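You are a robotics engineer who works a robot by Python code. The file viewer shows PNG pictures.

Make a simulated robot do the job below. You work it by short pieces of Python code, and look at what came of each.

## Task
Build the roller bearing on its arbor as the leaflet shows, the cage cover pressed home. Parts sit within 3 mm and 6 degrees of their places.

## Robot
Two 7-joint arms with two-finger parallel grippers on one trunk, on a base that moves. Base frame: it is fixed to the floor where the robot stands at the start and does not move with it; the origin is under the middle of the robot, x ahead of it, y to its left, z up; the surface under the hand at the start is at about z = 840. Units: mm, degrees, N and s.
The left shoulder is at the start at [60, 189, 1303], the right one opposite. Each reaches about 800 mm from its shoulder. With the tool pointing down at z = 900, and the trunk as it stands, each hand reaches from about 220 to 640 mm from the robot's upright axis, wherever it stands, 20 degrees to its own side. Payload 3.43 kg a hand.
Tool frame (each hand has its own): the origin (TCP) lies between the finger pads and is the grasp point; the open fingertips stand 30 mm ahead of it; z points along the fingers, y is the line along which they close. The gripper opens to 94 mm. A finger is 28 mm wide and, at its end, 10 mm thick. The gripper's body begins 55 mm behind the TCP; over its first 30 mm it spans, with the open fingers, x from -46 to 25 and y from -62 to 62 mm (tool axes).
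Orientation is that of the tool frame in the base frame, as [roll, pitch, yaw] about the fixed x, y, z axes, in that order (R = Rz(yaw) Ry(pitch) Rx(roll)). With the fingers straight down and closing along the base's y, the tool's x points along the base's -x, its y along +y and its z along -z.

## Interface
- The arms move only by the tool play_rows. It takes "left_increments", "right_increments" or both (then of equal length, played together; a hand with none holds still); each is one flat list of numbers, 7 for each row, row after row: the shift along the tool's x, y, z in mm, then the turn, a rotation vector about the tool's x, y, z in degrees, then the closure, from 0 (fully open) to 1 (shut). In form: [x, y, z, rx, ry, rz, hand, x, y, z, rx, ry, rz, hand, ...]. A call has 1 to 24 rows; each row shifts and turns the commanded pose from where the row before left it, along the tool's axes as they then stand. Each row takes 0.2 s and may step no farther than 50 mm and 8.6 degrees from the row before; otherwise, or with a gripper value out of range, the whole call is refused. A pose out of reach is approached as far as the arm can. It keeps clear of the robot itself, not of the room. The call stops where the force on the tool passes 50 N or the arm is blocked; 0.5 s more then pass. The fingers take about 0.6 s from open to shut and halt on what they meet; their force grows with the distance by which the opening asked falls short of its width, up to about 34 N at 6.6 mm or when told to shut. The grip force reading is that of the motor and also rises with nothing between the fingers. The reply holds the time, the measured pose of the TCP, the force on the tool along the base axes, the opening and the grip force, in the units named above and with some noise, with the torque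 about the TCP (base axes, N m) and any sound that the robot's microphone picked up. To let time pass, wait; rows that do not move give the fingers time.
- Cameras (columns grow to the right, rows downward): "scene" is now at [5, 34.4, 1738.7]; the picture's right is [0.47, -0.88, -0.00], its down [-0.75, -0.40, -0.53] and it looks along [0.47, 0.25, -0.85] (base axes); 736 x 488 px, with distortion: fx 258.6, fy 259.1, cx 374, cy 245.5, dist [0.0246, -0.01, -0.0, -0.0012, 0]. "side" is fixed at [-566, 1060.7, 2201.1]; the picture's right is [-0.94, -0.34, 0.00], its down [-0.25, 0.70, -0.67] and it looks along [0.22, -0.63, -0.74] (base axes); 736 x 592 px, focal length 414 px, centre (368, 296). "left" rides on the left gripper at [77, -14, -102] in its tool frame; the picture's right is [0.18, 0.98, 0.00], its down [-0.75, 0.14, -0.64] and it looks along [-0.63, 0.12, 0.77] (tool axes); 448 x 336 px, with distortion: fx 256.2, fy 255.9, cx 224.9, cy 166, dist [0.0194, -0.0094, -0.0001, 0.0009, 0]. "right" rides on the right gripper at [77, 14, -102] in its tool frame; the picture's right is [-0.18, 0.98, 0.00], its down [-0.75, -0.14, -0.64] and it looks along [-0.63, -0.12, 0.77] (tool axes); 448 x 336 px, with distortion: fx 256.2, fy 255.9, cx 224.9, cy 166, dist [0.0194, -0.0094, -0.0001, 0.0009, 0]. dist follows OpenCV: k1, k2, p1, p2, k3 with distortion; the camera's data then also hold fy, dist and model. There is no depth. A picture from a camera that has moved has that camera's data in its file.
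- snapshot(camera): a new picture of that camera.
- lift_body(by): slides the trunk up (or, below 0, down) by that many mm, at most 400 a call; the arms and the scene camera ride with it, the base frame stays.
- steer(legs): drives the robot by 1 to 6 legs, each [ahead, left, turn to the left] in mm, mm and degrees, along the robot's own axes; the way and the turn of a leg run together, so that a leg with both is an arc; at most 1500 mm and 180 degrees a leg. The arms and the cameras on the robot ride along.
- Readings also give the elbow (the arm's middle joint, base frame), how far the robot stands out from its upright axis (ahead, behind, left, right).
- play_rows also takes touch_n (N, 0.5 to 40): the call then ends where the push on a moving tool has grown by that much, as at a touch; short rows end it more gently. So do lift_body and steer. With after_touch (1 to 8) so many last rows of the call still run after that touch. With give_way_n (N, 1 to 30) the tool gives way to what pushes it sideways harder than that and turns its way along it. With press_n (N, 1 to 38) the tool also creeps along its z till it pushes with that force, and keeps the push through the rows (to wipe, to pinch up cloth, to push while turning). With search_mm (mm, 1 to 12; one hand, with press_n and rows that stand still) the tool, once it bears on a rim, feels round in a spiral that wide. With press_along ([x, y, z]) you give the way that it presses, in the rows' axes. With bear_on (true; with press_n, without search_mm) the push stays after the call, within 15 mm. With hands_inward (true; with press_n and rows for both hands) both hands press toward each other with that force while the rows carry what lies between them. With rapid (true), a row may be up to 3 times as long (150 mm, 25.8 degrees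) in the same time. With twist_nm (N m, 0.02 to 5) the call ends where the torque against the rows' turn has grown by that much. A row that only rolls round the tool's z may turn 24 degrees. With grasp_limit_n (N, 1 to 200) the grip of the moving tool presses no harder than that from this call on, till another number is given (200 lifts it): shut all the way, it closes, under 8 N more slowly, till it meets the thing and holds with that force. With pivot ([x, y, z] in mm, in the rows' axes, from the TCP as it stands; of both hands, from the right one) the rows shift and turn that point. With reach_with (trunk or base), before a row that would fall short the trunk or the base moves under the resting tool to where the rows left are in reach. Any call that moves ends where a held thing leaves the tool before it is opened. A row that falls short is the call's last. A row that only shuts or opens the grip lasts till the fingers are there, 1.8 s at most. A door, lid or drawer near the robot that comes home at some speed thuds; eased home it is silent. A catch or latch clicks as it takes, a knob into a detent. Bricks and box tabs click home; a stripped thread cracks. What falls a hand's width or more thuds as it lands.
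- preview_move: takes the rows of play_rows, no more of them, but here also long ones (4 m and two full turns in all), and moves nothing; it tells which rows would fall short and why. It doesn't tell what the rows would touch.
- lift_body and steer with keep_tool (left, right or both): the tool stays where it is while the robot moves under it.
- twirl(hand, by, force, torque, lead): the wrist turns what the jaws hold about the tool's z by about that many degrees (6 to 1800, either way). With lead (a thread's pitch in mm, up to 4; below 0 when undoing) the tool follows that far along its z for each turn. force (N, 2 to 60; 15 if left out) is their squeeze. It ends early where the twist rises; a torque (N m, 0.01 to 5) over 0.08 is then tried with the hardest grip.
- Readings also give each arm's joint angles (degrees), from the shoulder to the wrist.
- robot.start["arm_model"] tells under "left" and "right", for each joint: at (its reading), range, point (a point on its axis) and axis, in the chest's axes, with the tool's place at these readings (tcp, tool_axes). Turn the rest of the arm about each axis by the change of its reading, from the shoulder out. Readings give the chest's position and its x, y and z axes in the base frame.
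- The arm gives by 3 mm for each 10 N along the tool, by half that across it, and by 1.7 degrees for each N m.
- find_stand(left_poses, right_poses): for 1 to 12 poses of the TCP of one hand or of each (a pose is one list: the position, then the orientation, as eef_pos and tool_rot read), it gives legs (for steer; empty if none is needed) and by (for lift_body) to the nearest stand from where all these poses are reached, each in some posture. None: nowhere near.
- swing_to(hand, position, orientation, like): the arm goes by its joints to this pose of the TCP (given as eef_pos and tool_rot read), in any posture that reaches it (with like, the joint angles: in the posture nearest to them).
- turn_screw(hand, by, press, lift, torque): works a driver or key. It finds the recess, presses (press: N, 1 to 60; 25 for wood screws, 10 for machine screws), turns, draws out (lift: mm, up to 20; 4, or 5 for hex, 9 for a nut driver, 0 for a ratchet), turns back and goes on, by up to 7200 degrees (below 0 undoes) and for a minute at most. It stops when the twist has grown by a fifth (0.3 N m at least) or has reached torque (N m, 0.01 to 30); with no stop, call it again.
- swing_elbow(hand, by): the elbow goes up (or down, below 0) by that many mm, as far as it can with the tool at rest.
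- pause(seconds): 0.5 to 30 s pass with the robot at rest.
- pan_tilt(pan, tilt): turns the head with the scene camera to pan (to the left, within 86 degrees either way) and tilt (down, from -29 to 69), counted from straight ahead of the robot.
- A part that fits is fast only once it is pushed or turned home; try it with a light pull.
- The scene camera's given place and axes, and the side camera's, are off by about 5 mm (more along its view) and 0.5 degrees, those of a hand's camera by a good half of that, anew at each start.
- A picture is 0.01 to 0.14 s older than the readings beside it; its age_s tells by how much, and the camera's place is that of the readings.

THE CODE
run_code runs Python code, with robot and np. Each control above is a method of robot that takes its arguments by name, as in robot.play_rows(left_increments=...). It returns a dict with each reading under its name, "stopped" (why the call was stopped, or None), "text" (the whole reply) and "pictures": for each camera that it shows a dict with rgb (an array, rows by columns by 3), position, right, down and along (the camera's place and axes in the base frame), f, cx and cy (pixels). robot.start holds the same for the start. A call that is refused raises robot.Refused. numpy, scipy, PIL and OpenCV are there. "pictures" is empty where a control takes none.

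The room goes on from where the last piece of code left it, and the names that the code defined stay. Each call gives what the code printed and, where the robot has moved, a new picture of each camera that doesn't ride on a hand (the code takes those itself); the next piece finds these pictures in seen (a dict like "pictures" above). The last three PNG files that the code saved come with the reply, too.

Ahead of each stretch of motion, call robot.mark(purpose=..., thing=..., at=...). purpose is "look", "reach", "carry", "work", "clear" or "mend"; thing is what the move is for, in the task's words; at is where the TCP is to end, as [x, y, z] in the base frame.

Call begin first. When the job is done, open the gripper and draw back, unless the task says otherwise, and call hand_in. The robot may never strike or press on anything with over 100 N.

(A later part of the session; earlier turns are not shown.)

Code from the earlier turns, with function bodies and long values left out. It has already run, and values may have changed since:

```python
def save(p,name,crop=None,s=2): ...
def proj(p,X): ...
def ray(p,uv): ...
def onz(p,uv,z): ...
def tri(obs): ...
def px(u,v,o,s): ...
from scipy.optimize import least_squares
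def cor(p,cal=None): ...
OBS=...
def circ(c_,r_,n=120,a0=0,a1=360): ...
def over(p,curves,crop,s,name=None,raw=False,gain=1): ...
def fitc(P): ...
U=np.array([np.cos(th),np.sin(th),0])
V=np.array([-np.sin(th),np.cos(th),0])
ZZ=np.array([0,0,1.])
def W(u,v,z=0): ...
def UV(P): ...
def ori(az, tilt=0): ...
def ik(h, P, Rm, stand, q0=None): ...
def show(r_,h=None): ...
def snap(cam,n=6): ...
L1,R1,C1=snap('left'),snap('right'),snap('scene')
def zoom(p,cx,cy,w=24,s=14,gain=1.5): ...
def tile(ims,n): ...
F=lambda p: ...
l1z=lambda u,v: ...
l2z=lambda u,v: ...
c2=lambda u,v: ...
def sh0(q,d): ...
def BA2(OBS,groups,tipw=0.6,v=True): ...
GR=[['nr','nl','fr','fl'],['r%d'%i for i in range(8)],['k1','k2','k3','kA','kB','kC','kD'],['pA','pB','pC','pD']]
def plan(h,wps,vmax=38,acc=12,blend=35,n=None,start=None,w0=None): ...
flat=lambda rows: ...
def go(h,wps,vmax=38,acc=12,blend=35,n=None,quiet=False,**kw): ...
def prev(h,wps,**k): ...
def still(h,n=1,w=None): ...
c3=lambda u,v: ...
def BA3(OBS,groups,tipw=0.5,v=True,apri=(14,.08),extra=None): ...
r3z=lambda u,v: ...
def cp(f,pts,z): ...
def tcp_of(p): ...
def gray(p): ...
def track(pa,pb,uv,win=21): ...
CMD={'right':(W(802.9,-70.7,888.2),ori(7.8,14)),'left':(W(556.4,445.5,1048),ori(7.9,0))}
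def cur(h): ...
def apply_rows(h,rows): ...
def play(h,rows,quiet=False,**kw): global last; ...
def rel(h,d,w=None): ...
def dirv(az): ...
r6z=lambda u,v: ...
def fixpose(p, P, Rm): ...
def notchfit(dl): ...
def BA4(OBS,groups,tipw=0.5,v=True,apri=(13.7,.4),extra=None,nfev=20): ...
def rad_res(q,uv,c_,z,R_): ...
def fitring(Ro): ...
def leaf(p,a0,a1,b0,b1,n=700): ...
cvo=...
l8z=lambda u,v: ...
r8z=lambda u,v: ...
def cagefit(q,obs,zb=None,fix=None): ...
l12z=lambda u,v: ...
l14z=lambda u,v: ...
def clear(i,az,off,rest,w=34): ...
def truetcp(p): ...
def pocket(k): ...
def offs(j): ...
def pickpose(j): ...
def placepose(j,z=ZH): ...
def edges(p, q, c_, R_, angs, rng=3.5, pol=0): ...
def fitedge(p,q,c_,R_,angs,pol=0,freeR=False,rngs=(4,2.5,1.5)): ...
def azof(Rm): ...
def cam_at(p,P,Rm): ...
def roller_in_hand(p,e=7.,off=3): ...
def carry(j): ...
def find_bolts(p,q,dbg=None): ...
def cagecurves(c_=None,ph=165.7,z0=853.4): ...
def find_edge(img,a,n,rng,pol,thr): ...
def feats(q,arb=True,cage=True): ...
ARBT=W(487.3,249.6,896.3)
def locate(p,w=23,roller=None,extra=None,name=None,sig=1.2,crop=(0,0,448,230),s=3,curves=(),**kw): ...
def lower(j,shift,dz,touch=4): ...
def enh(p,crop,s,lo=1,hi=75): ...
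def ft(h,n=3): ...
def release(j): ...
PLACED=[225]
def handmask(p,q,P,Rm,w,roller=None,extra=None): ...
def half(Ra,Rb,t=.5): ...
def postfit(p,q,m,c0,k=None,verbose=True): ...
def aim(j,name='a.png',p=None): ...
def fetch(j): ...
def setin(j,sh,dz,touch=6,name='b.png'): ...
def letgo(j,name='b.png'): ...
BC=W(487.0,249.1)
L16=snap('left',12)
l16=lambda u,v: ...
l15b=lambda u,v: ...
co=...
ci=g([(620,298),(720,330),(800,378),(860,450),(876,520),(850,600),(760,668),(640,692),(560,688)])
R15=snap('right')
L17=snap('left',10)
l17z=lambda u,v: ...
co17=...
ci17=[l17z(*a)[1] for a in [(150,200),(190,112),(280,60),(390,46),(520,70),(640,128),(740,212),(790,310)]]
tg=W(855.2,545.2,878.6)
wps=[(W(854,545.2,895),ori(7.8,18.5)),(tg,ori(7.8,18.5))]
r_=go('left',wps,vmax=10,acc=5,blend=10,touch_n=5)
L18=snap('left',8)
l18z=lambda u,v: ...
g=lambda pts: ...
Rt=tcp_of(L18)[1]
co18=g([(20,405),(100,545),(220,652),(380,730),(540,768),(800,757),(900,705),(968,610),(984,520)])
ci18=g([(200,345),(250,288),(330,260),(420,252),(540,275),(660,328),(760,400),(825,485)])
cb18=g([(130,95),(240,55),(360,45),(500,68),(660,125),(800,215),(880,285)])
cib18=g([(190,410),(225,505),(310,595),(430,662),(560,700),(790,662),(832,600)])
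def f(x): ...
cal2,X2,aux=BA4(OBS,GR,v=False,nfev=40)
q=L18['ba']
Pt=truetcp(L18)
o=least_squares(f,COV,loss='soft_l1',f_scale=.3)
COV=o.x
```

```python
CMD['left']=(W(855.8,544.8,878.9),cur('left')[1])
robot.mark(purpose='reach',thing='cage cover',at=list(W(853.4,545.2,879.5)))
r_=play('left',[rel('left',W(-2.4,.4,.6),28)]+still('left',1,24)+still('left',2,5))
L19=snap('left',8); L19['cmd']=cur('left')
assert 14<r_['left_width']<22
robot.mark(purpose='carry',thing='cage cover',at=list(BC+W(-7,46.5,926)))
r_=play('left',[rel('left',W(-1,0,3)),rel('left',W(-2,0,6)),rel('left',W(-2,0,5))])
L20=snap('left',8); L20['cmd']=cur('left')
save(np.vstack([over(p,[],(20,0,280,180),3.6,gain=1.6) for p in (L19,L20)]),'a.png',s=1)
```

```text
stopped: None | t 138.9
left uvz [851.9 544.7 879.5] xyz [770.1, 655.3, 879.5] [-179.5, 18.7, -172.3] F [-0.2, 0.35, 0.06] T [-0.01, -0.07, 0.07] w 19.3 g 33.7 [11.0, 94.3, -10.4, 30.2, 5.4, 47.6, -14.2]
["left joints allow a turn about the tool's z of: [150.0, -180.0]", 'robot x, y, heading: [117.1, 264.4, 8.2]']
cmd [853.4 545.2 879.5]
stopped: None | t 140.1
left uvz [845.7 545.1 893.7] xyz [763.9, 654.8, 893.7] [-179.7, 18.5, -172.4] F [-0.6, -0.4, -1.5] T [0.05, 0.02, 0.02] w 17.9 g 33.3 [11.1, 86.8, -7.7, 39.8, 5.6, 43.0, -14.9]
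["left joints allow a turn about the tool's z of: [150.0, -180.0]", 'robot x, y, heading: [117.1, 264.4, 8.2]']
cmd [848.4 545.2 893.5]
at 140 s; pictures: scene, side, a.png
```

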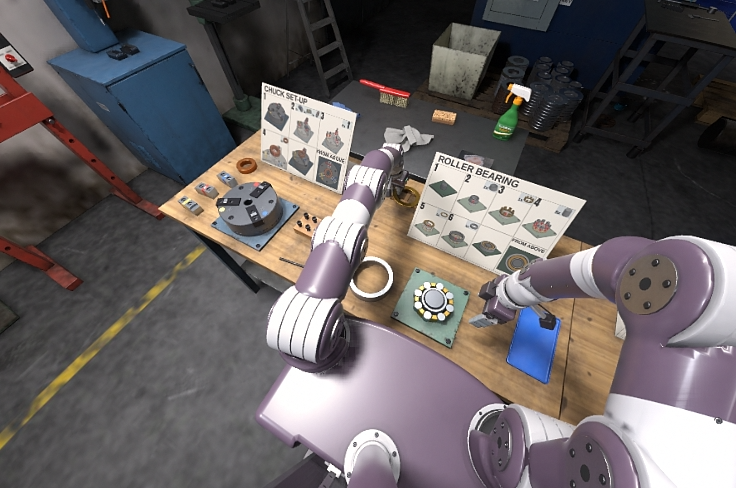

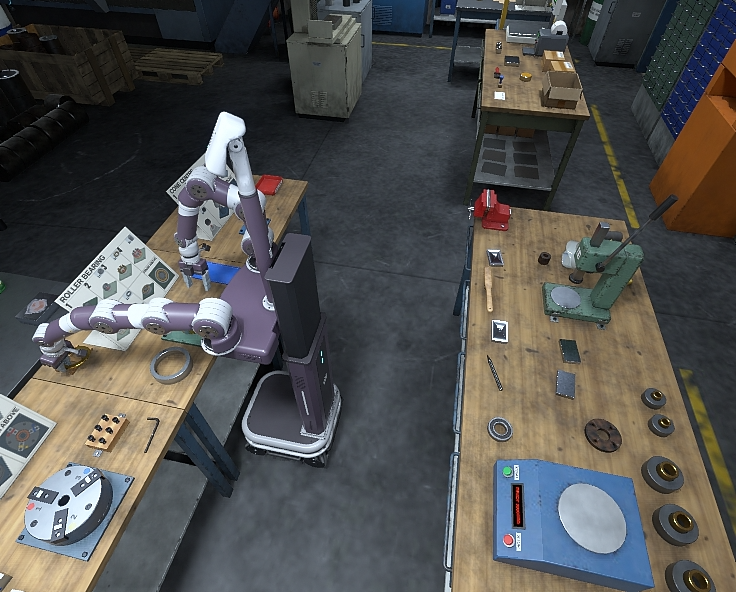

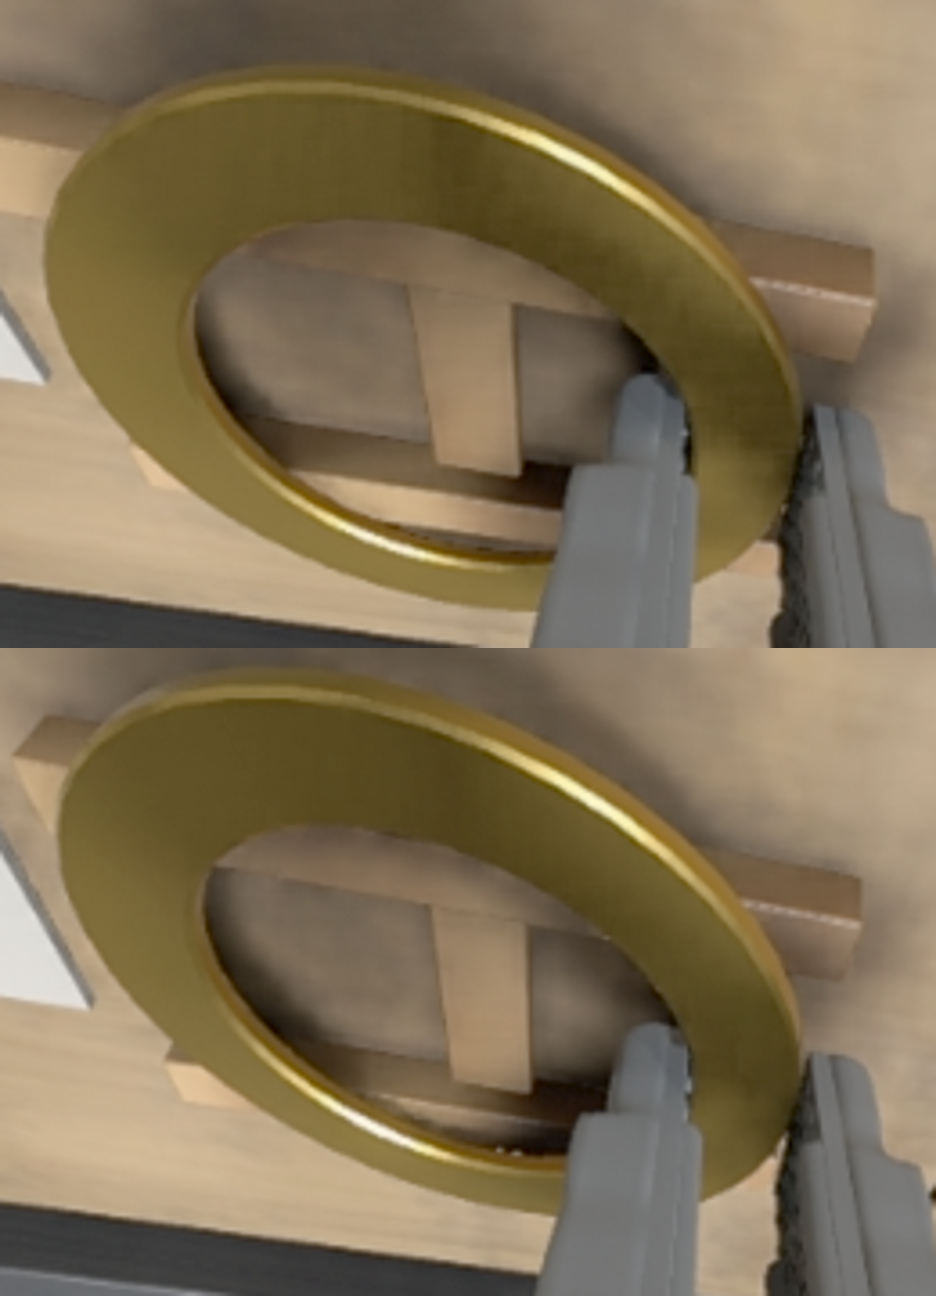

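```python
def ringpts(x,R_,h,angs):
    n=np.array([np.tan(np.radians(x[3])),np.tan(np.radians(x[4])),1.]); n=np.array([U,V,ZZ]).T@n; n/=np.linalg.norm(n); a=U-n*(U@n); a/=np.linalg.norm(a); b=np.cross(n,a); t=np.radians(angs)
    return x[:3]+h*n+R_*(np.cos(t)[:,None]*a+np.sin(t)[:,None]*b),n
def ringres(q,uv,x,R_,h):
    _,n=ringpts(x,1,0,np.array([0.])); c_=x[:3]+h*n; d=ray(q,uv); t=((c_-q['position'])@n)/(d@n); Pp=q['position']+d*t[:,None]; r_=np.linalg.norm(Pp-c_,axis=1)
    return np.sign(r_-R_)*np.linalg.norm(proj(q,c_+(Pp-c_)*(R_/r_)[:,None])-np.array(uv),axis=1)
def coverfit(q,S,x0,Ro=55.8,Ri=38.9,th=3.6):
    f=lambda x:np.concatenate([ringres(q,S[k],x,R_,h) for k,R_,h in (('co',Ro,0),('ci',Ri,0),('cb',Ro,-th),('cib',Ri,-th)) if len(S.get(k,[]))])
    o=least_squares(f,x0,loss='soft_l1',f_scale=.5); print('centre',UV(o.x[:3]),'normal lean u,v',o.x[3:].round(1),'rms',np.sqrt(np.mean(o.fun**2)).round(2)); return o.x
def pk(p,pts,oy=0): return [px(u,v-oy,(20,0),3.6) for u,v in pts]
S19=dict(co=pk(L19,[(44,260),(75,370),(160,465),(280,545),(400,592),(510,609),(710,574),(775,512),(800,440)]),ci=pk(L19,[(200,280),(260,233),(360,219),(470,236),(570,283),(650,352)]),cb=pk(L19,[(120,108),(200,72),(300,63),(420,80),(560,130),(680,207),(750,280)]),cib=pk(L19,[(195,320),(220,395),(290,470),(400,535),(500,552)]))
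S20=dict(co=pk(L20,[(58,840),(85,945),(160,1040),(270,1127),(400,1188),(520,1212),(720,1190),(780,1135),(801,1070)],648),ci=pk(L20,[(215,865),(270,829),(350,824),(450,850),(560,905),(650,985)],648),cb=pk(L20,[(120,705),(200,672),(290,666),(410,693),(550,752),(680,845),(760,935)],648),cib=pk(L20,[(205,910),(235,985),(310,1065),(420,1130),(520,1155)],648))
for p,S in ((L18,dict(co=co18,ci=ci18,cb=cb18,cib=cib18)),(L19,S19),(L20,S20)):
    q=cor(p); x=coverfit(q,S,np.r_[COV[:3],0,0]); P,Rm=tcp_of(p); print('  tcp',UV(P),'low corner',UV(P+Rm@[14,0,30]))
    pts_,n=ringpts(x,56,-5,np.arange(0,360,45.)); print('  underside z',pts_[:,2].round(1))
print(ft('left',1)[:2])
```

```text
centre [860.2 498.2 855.9] normal lean u,v [-1.2  0.2] rms 0.7
  tcp [855.9 545.  878.9] low corner [852.3 544.8 846. ]
  underside z [852.1 851.6 850.7 849.9 849.7 850.2 851.1 851.9]
centre [859.9 497.7 855.9] normal lean u,v [-0.1 -0.1] rms 0.75
  tcp [852.6 544.7 879.7] low corner [849.  544.4 846.8]
  underside z [851.  851.1 851.  850.9 850.8 850.7 850.7 850.9]
centre [849.2 498.1 862.6] normal lean u,v [ 5.1 -5.7] rms 1.33
  tcp [845.5 545.9 892.1] low corner [841.8 545.8 859.2]
  underside z [852.7 858.1 863.2 865.  862.6 857.2 852.1 850.2]
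(array([-0.19,  0.17, -1.78]), array([ 0.05, -0.02, -0.01]))
at 141 s; pictures: scene, side
```

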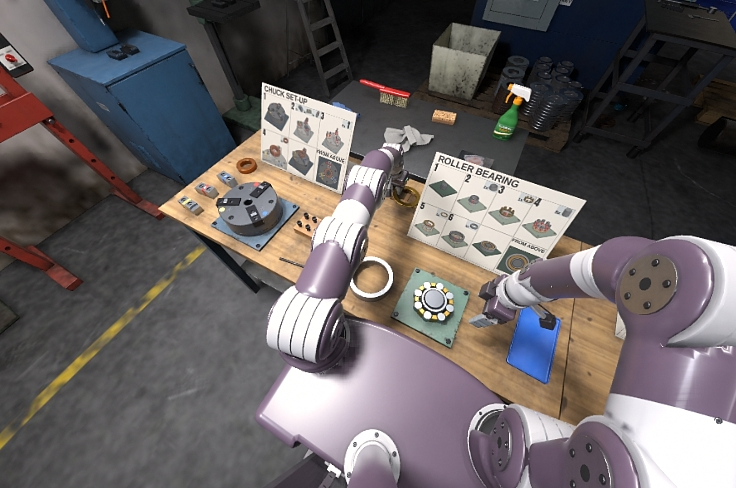

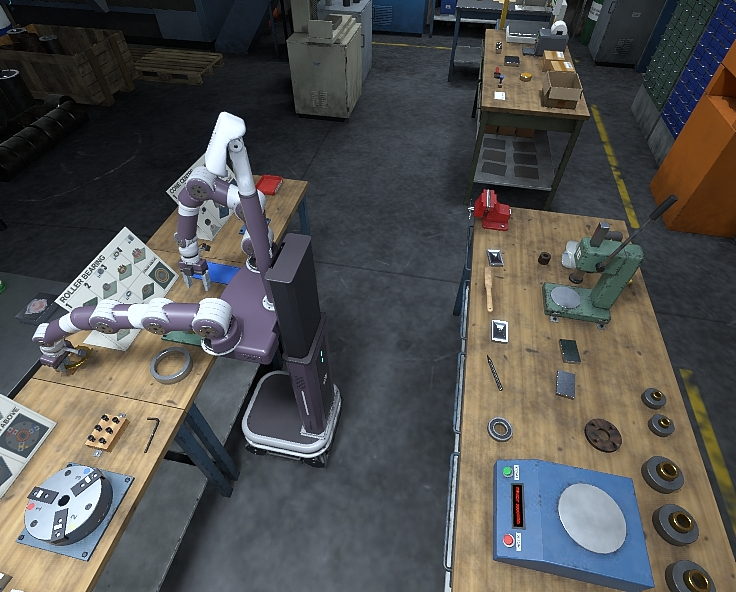

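```python
robot.mark(purpose='mend',thing='cage cover',at=list(W(855,545.2,882)))
r_=play('left',[rel('left',W(2.5,0,-2)),rel('left',W(3,0,-4)),rel('left',W(2,0,-4))],touch_n=6)
r_=play('left',still('left',2,32))
L21=snap('left',8); L21['cmd']=cur('left'); save(over(L21,[],(20,0,280,180),4.6,gain=1.6),'a.png',s=1); print(UV(tcp_of(L21)[0]))
```

```text
stopped: None | t 141.7
left uvz [854.3 545.9 885.2] xyz [772.3, 656.8, 885.2] [-179.4, 18.7, -172.3] F [-0.6, -0.5, -0.1] T [-0.09, -0.04, -0.06] w 18.1 g 33.9 [11.1, 96.4, -11.5, 26.4, 5.5, 50.6, -14.3]
["left joints allow a turn about the tool's z of: [150.0, -180.0]", 'robot x, y, heading: [117.1, 264.4, 8.2]']
cmd [855.9 545.2 883.5]
stopped: None | t 142.7
left uvz [854.3 544.5 885.2] xyz [772.5, 655.4, 885.2] [-179.8, 18.4, -172.5] F [-0.19, -0.07, 0.4] T [-0.02, -0.01, -0.01] w 31.8 g 0.0 [10.9, 97.8, -12.0, 24.2, 4.7, 51.9, -13.6]
["left joints allow a turn about the tool's z of: [150.0, -180.0]", 'robot x, y, heading: [117.1, 264.4, 8.2]']
cmd [855.9 545.2 883.5]
[856.7 546.5 883.3]
at 143 s; pictures: scene, side, a.png
```

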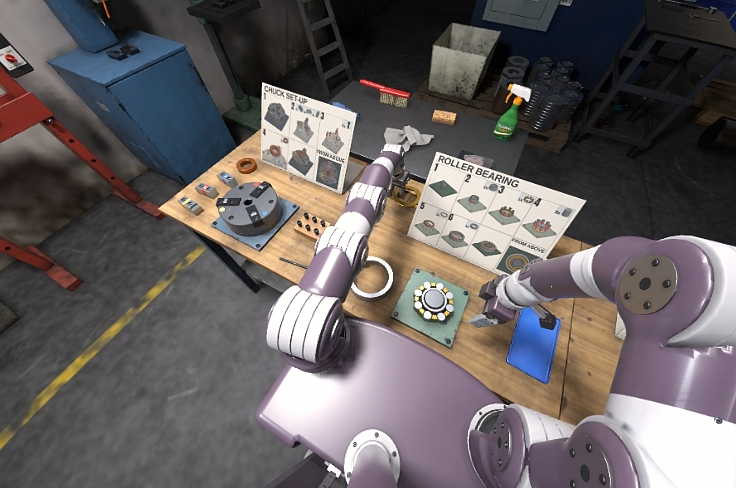

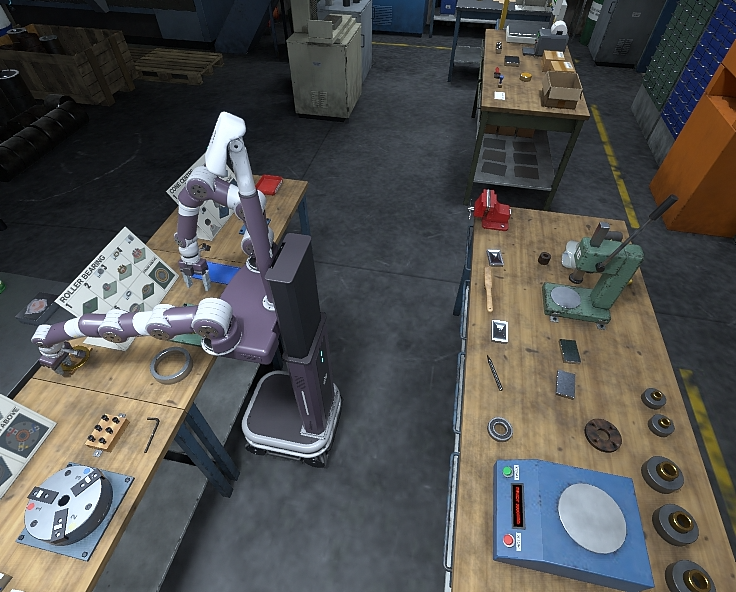

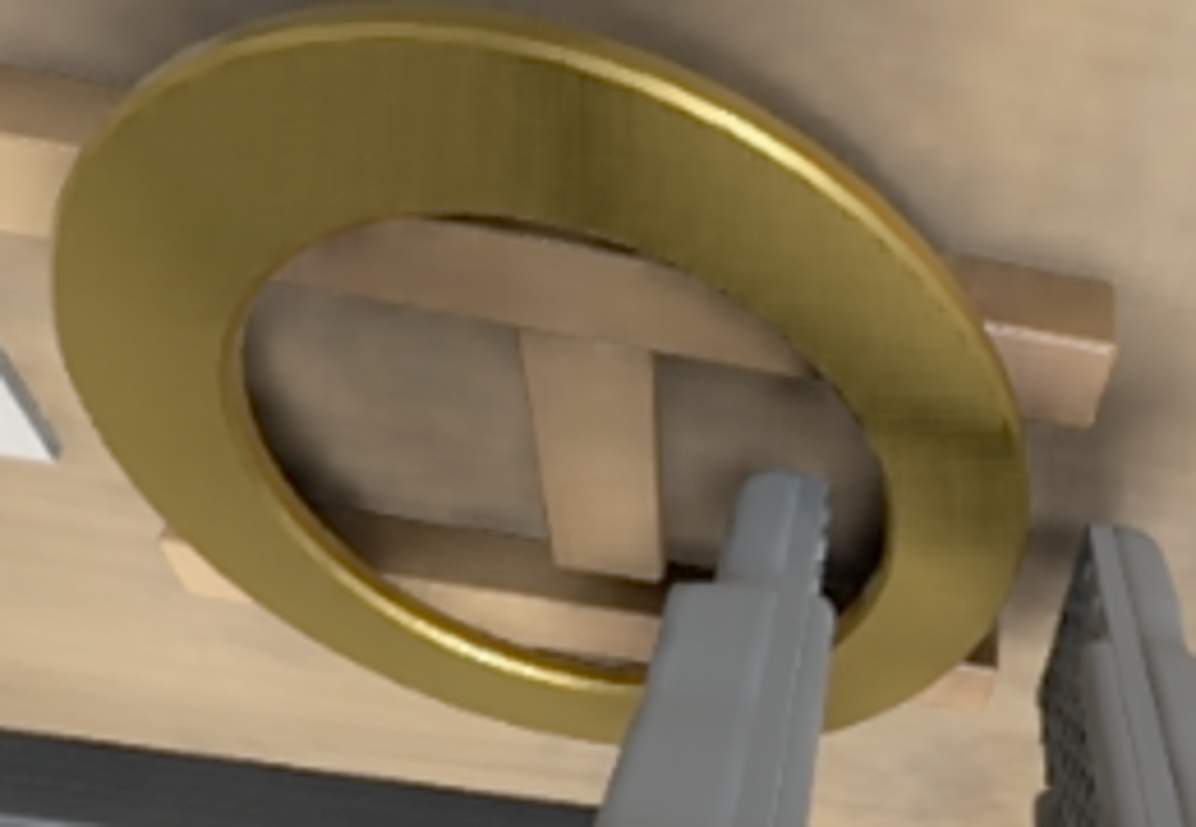

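```python
g=lambda pts:[px(u,v,(20,0),4.6) for u,v in pts]
S21=dict(co=g([(52,270),(80,400),(160,525),(270,618),(420,698),(590,742),(850,724),(950,670),(1015,585),(1029,500)]),ci=g([(250,305),(310,245),(420,214),(550,223),(680,268),(790,345),(865,430)]),cb=g([(160,68),(270,15),(390,4),(550,27),(720,92),(870,190),(950,262)]),cib=g([(243,370),(270,470),(360,562),(480,632),(620,668)]))
q=cor(L21); x=coverfit(q,S21,np.r_[COV[:3],0,0]); P,Rm=tcp_of(L21); d=UV(x[:3]-P); print('cover from tcp',d)
f2=lambda y:np.concatenate([ringres(q,S21[k],np.r_[y,0,0],R_,h) for k,R_,h in (('co',55.8,0),('ci',38.9,0),('cb',55.8,-3.6),('cib',38.9,-3.6))])
y=least_squares(f2,x[:3]).x; d=UV(y-P); print('level fit',d)
sh=W(d[0]-7.1,d[1]+46.4,d[2]+18.8); print('shift',UV(sh),UV(cur('left')[0]+sh))
assert np.linalg.norm(sh)<14
robot.mark(purpose='mend',thing='cage cover',at=list(cur('left')[0]+sh))
r_=play('left',[rel('left',sh*.5*[1,1,.7]),rel('left',sh*.5*[1,1,.7]),rel('left',sh*[0,0,.3])],touch_n=5)
if not r_['stopped']: r_=play('left',still('left',1,25)+still('left',2,5))
L22=snap('left',8); L22['cmd']=cur('left'); save(over(L22,[],(20,0,280,180),4.6,gain=1.6),'a.png',s=1); print(UV(tcp_of(L22)[0]))
```

```text
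centre [859.2 499.6 855.6] normal lean u,v [-0.3  0.5] rms 0.67
cover from tcp [  2.6 -46.9 -27.6]
level fit [  2.2 -46.8 -27.2]
shift [-4.9 -0.4 -8.4] [851.  544.8 875.1]
stopped: None | t 143.7
left uvz [849.5 546.  876.1] xyz [767.5, 656.2, 876.1] [-179.9, 18.4, -172.5] F [-0.4, 0.3, -0.1] T [0.0, -0.01, 0.04] w 31.8 g 0.0 [11.0, 93.3, -9.5, 31.7, 5.1, 46.3, -14.3]
["left joints allow a turn about the tool's z of: [150.0, -180.0]", 'robot x, y, heading: [117.1, 264.4, 8.2]']
cmd [851.  544.8 875.1]
stopped: None | t 144.9
left uvz [849.6 546.1 875.8] xyz [767.6, 656.3, 875.8] [-179.9, 18.4, -172.4] F [-0.08, 0.34, 0.13] T [0.04, 0.03, 0.05] w 19.2 g 34.4 [10.9, 93.2, -9.4, 31.9, 5.0, 46.1, -14.2]
["left joints allow a turn about the tool's z of: [150.0, -180.0]", 'robot x, y, heading: [117.1, 264.4, 8.2]']
cmd [851.  544.8 875.1]
[851.3 546.6 874. ]
at 145 s; pictures: scene, side, a.png
```

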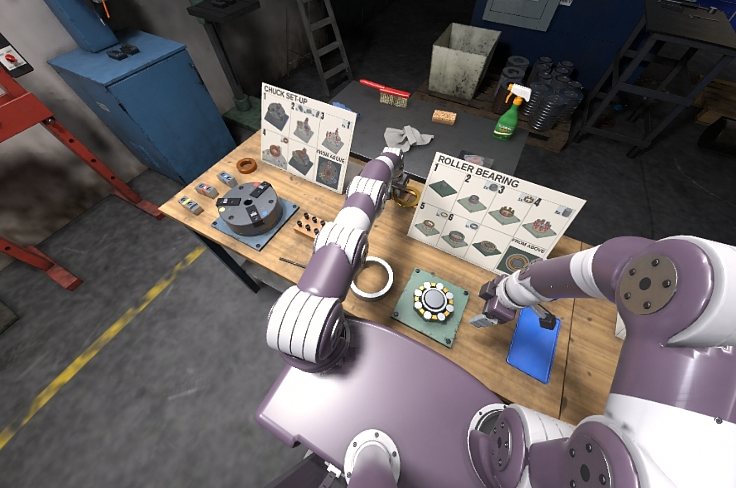

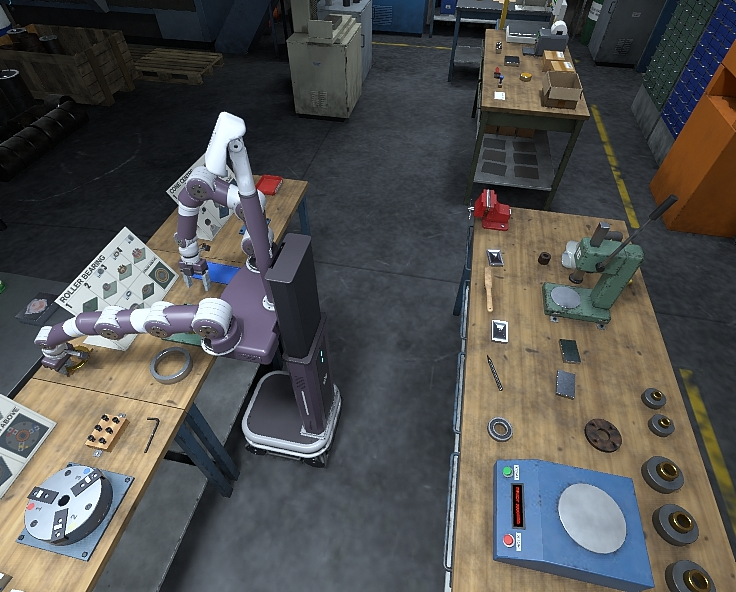

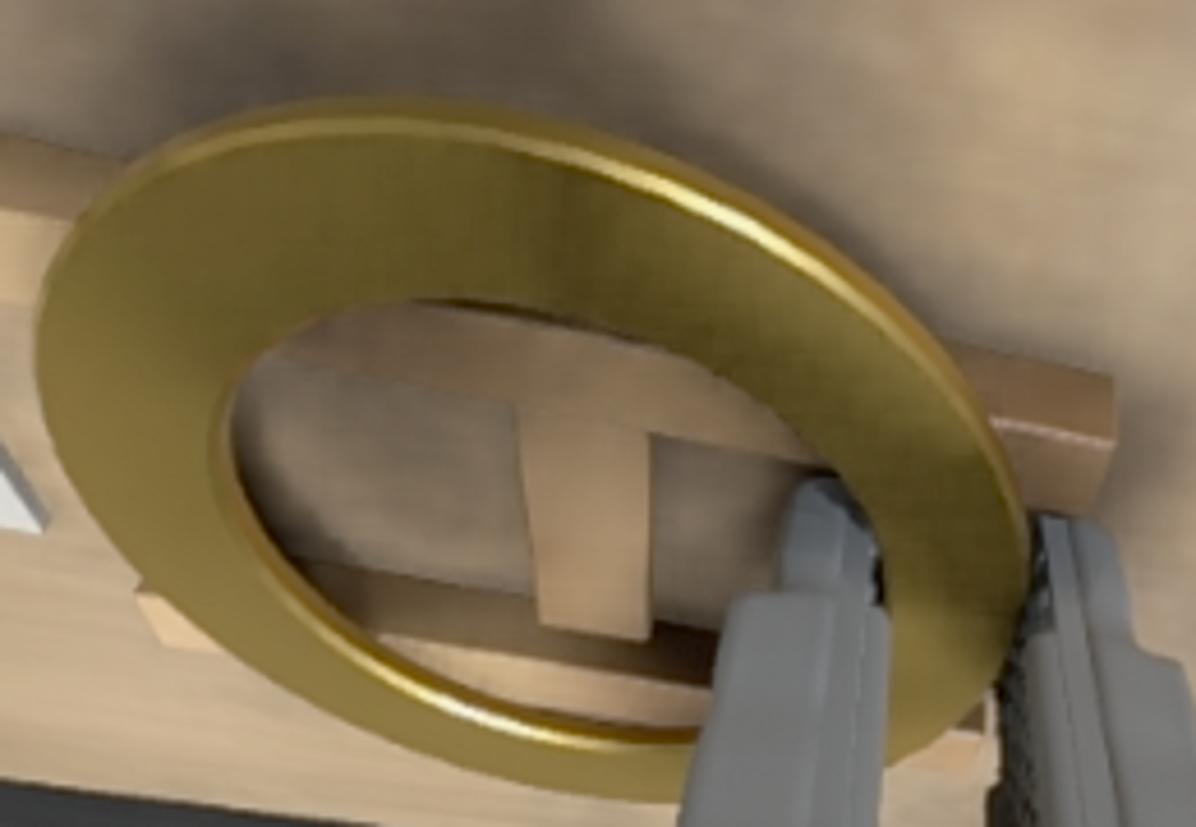

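```python
robot.mark(purpose='carry',thing='cage cover',at=list(BC+W(-7,46.5,926)))
r_=play('left',[rel('left',W(0,0,3)),rel('left',W(-1,0,7)),rel('left',W(-3,0,8)),rel('left',W(-2,0,4))])
L23=snap('left',8); L23['cmd']=cur('left')
save(np.vstack([over(p,[],(20,0,280,180),3.6,gain=1.6) for p in (L22,L23)]),'a.png',s=1)
```

```text
stopped: None | t 146.2
left uvz [842.9 544.3 898.8] xyz [761.2, 653.7, 898.8] [179.9, 18.4, -172.5] F [-0.1, -0.5, -2.1] T [0.08, 0.04, 0.01] w 19.2 g 33.4 [11.0, 84.3, -6.5, 42.4, 5.2, 41.7, -14.7]
["left joints allow a turn about the tool's z of: [150.0, -180.0]", 'robot x, y, heading: [117.1, 264.4, 8.2]']
cmd [845.  544.8 897.1]
at 146 s; pictures: scene, side, a.png
```

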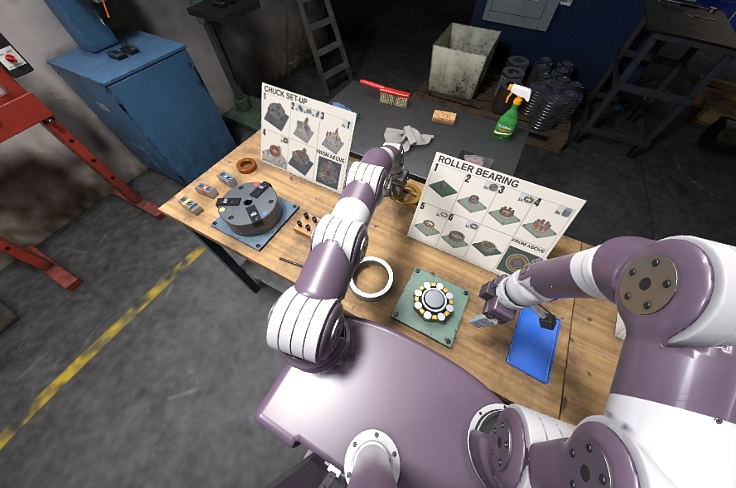

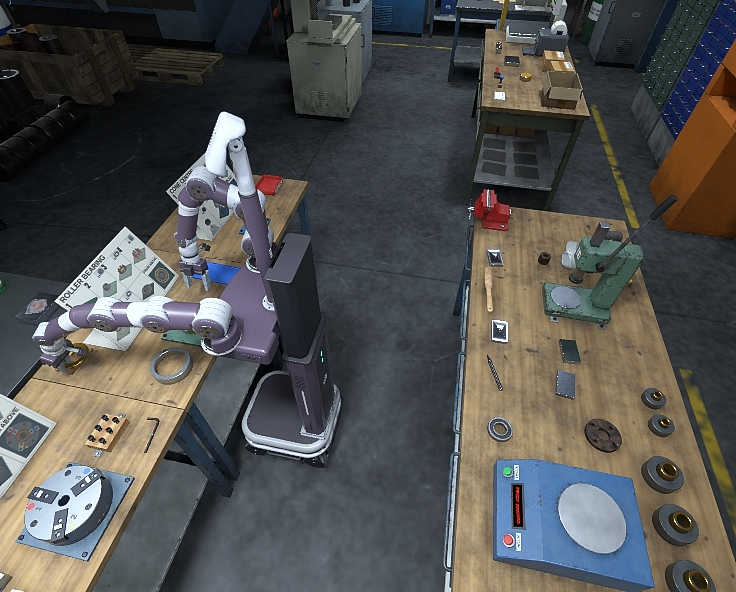

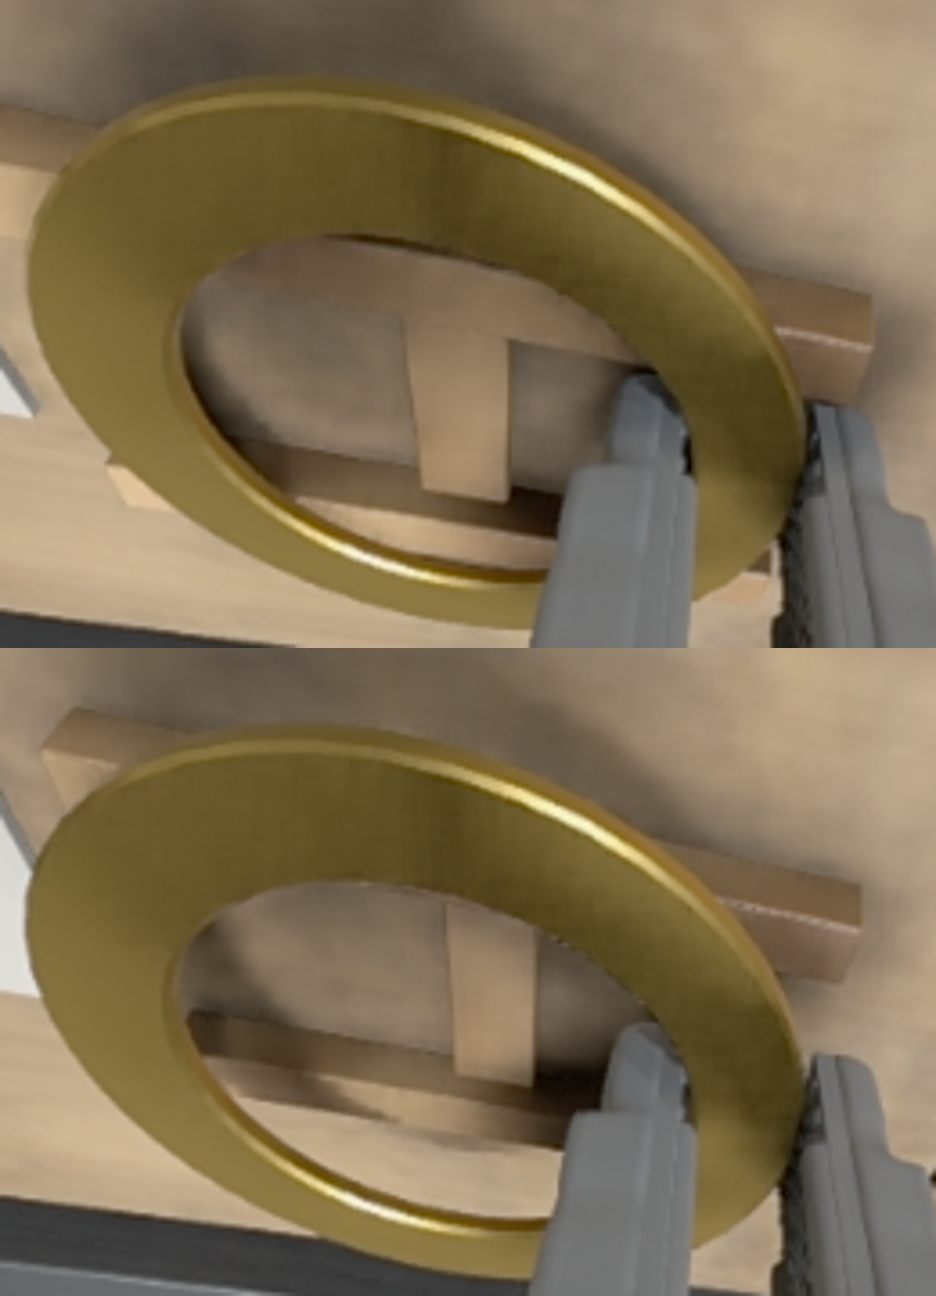

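```python
Rc=ori(7.8,18.5); tg=BC+W(-7.8,46.7,936)
wps=[(W(825,546,925),Rc),(W(600,540,950),Rc),(W(500,350,955),Rc),(tg,Rc)]
prev('left',wps,vmax=34,acc=8,blend=60)
robot.mark(purpose='carry',thing='cage cover',at=list(BC+W(-7.8,46.7,930)))
r_=go('left',wps,vmax=34,acc=8,blend=60)
L24=snap('left',8); L24['cmd']=cur('left'); L24['read']=np.array(r_['left_eef_pos']); R16=snap('right',8); R16['cmd']=cur('right'); R16['read']=np.array(r_['right_eef_pos'])
save(over(L24,[],(20,0,280,190),4.6,gain=1.4),'a.png',s=1); save(over(R16,[],(170,90,310,215),8,gain=1.4),'b.png',s=1)
```

```text
20 rows every row is in reach
stopped: None | t 151.1
left uvz [475.  296.1 936.6] xyz [430.4, 357.8, 936.6] [-179.8, 18.5, -172.3] F [0.1, -0.5, -1.8] T [0.06, 0.05, 0.01] w 19.3 g 33.8 [-35.1, -4.5, 66.5, 104.9, 76.5, -10.6, -42.8]
["left joints allow a turn about the tool's z of: [180.0, -260.0]", 'robot x, y, heading: [117.1, 264.4, 8.2]']
cmd [479.2 295.8 936. ]
at 151 s; pictures: scene, side, a.png, b.png
```

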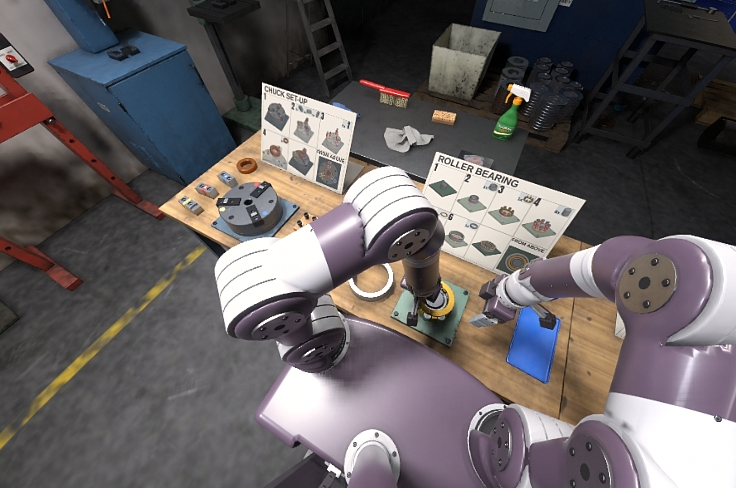

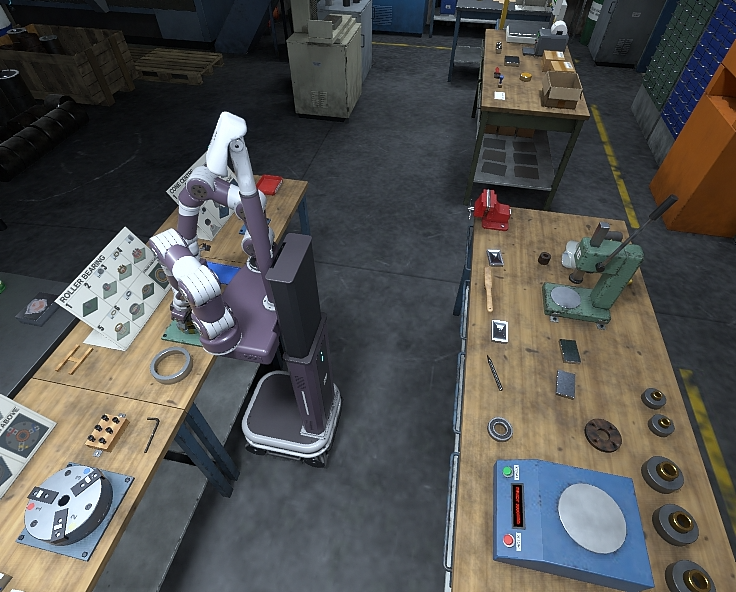

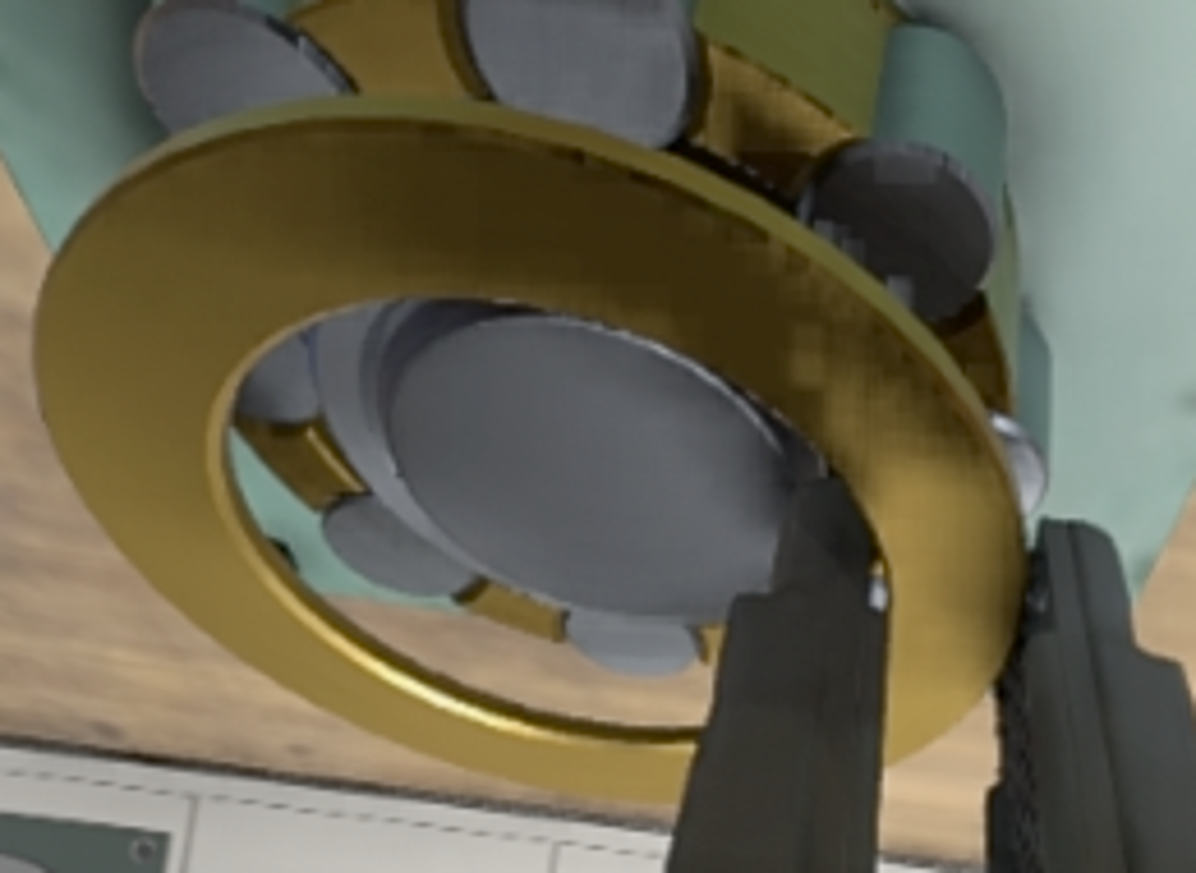

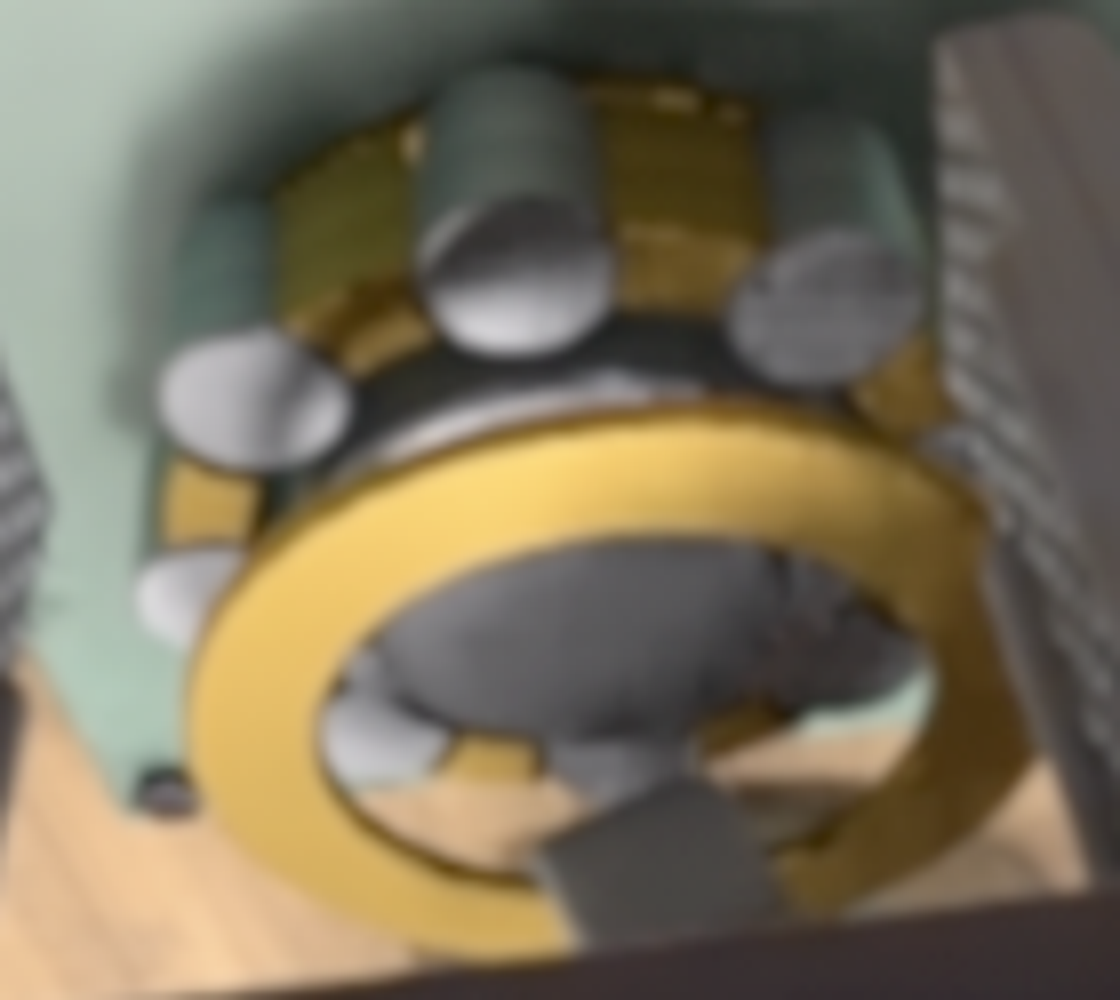

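```python
g=lambda pts:[px(u,v,(20,0),4.6) for u,v in pts]; gr=lambda pts:[px(u,v,(170,90),8) for u,v in pts]
S24=dict(co=g([(34,350),(65,470),(145,585),(270,678),(430,752),(600,798),(660,803),(910,757),(980,698),(1020,620)]),ci=g([(245,365),(310,318),(410,298),(520,305),(640,335),(750,395),(830,470)]),cb=g([(150,152),(250,108),(380,94),(520,110),(680,160),(820,238),(940,345)]),cib=g([(230,430),(255,515),(330,600),(450,672),(570,715),(680,729)]))
at24=g([(390,420),(410,368),(470,325),(550,315),(650,345),(730,400),(783,460),(410,490),(470,552),(560,598),(660,618),(720,617)])
to24=g([(316,340),(322,410),(350,468),(400,520),(470,572),(560,611)])
S16=dict(co=gr([(186,720),(215,820),(290,895),(400,948),(510,965),(850,905),(950,850),(1030,765)]),ci=gr([(340,675),(410,600),(520,550),(650,530),(790,547),(890,595),(935,670)]),cb=gr([(260,550),(370,475),(510,420),(680,397),(830,415),(940,465)]),cib=gr([(330,740),(380,815),(450,860),(520,876),(830,825),(910,745)]))
# cameras placed against the bearing itself
PLACED_=PLACED; 
Pt,Rt,qR=locate(R15,70,cage=False); IRc=fitedge(R15,qR,BC+[0,0,891],36.6,98+np.arange(100,261,4),1,True); ARc=fitedge(R15,qR,ARBT,26.7,98+np.r_[np.arange(95,266,5)],1,True); print('right: ring',UV(IRc[0]),IRc[1:],'arbor',UV(ARc[0]),ARc[1:])
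print('right cam moved px',(track(R15,R16,[px(360,232,(0,0),2.5),px(797,152,(0,0),2.5)])-[px(360,232,(0,0),2.5),px(797,152,(0,0),2.5)]).round(2))
P,Rm=tcp_of(L24); Pm=(P+L24['read']+L24['cmd'][0])/3; qL=cam_at(L24,Pm,Rm); print('left',UV(P),UV(Pm))
for z in (895.3,896.3,897.3): a=fitc(onz(qL,at24,z)); print('arb',z,UV(a[0]),a[1:])
o=least_squares(lambda x:rad_res(qL,to24,x,891,36.6),BC[:2]); print('ring',UV(o.x),o.fun.round(1))
o=least_squares(lambda d:np.r_[rad_res(dict(qL,position=qL['position']+d),at24,ARBT,896.3,26.7)/.4,d/[2,2,.8]],np.zeros(3)); print('left cam shift',UV(o.x)); qL['position']=qL['position']+o.x; Pm=Pm+o.x
xl=coverfit(qL,S24,np.r_[BC[:2],915,0,0]); xr=coverfit(qR,S16,xl)
f=lambda x:np.concatenate([ringres(q_,S[k],x,R_,h) for q_,S in((qL,S24),(qR,S16)) for k,R_,h in (('co',55.8,0),('ci',38.9,0),('cb',55.8,-3.6),('cib',38.9,-3.6))])
xb=least_squares(f,xl,loss='soft_l1',f_scale=.5).x; print('both',UV(xb[:3]),xb[3:].round(1),'low corner',UV(Pm+Rm@[14,0,30]),'tcp',UV(Pm))
```

```text
{'arb': (22, -0.09), 'plate0': (17, -0.17), 'plate1': (17, -0.14), 'plate2': (13, -0.01)} true-cmd [-1.3  2.  -1.5] true-pic [ 0.4 -0.  -1.5]
right: ring [487.6 250.5 891. ] (np.float64(37.77074112058599), 0.13083251301979715, 39) arbor [487.2 249.8 896.3] (np.float64(27.104711192234834), 0.074501950293547, 35)
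right cam moved px [[   0.14    0.57]
 [-113.95   53.78]]
left [477.1 296.7 934.9] [477.1 296.2 935.8]
arb 895.3 [490.4 248.9] (np.float64(27.4), np.float64(0.72))
arb 896.3 [489.3 249.2] (np.float64(27.16), np.float64(0.71))
arb 897.3 [488.3 249.4] (np.float64(26.93), np.float64(0.7))
ring [489.2 248. ] [-0.1  0.   0.3 -0.3 -0.   0.1]
left cam shift [-0.4  0.1 -1.4]
centre [482.5 249.9 914.9] normal lean u,v [-0.3 -0.1] rms 0.53
centre [482.5 253.2 915.2] normal lean u,v [-1.4 -0.4] rms 0.51
both [481.6 250.8 916.1] [ 0.1 -0.1] low corner [472.9 296.2 901.5] tcp [476.7 296.3 934.4]
at 151 s; pictures: none, as the robot has not moved
```

```python
CMD['left']=(W(476.9,296.3,935.2),Rc)
robot.mark(purpose='carry',thing='cage cover',at=list(cur('left')[0]+W(5.1,-1.3,-4.5)))
r_=play('left',[rel('left',W(3,-.8,-1.5)),rel('left',W(2.1,-.5,-2)),rel('left',W(0,0,-1))],touch_n=4)
L25=snap('left',8); L25['cmd']=cur('left'); L25['read']=np.array(r_['left_eef_pos']); R17=snap('right',8); R17['cmd']=cur('right')
save(over(L25,[],(20,0,280,190),4.6,gain=1.4),'a.png',s=1); save(over(R17,[],(170,90,310,215),8,gain=1.4),'b.png',s=1)
```

```text
stopped: None | t 151.9
left uvz [481.2 294.7 932.8] xyz [436.7, 357.3, 932.8] [-179.8, 18.5, -172.3] F [0.4, 0.5, -1.5] T [0.07, 0.02, 0.01] w 19.3 g 33.8 [-34.5, -3.1, 66.7, 103.3, 76.0, -10.5, -42.9]
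["left joints allow a turn about the tool's z of: [180.0, -260.0]", 'robot x, y, heading: [117.1, 264.4, 8.2]']
cmd [482.  295.  930.7]
at 152 s; pictures: scene, side, a.png, b.png
```

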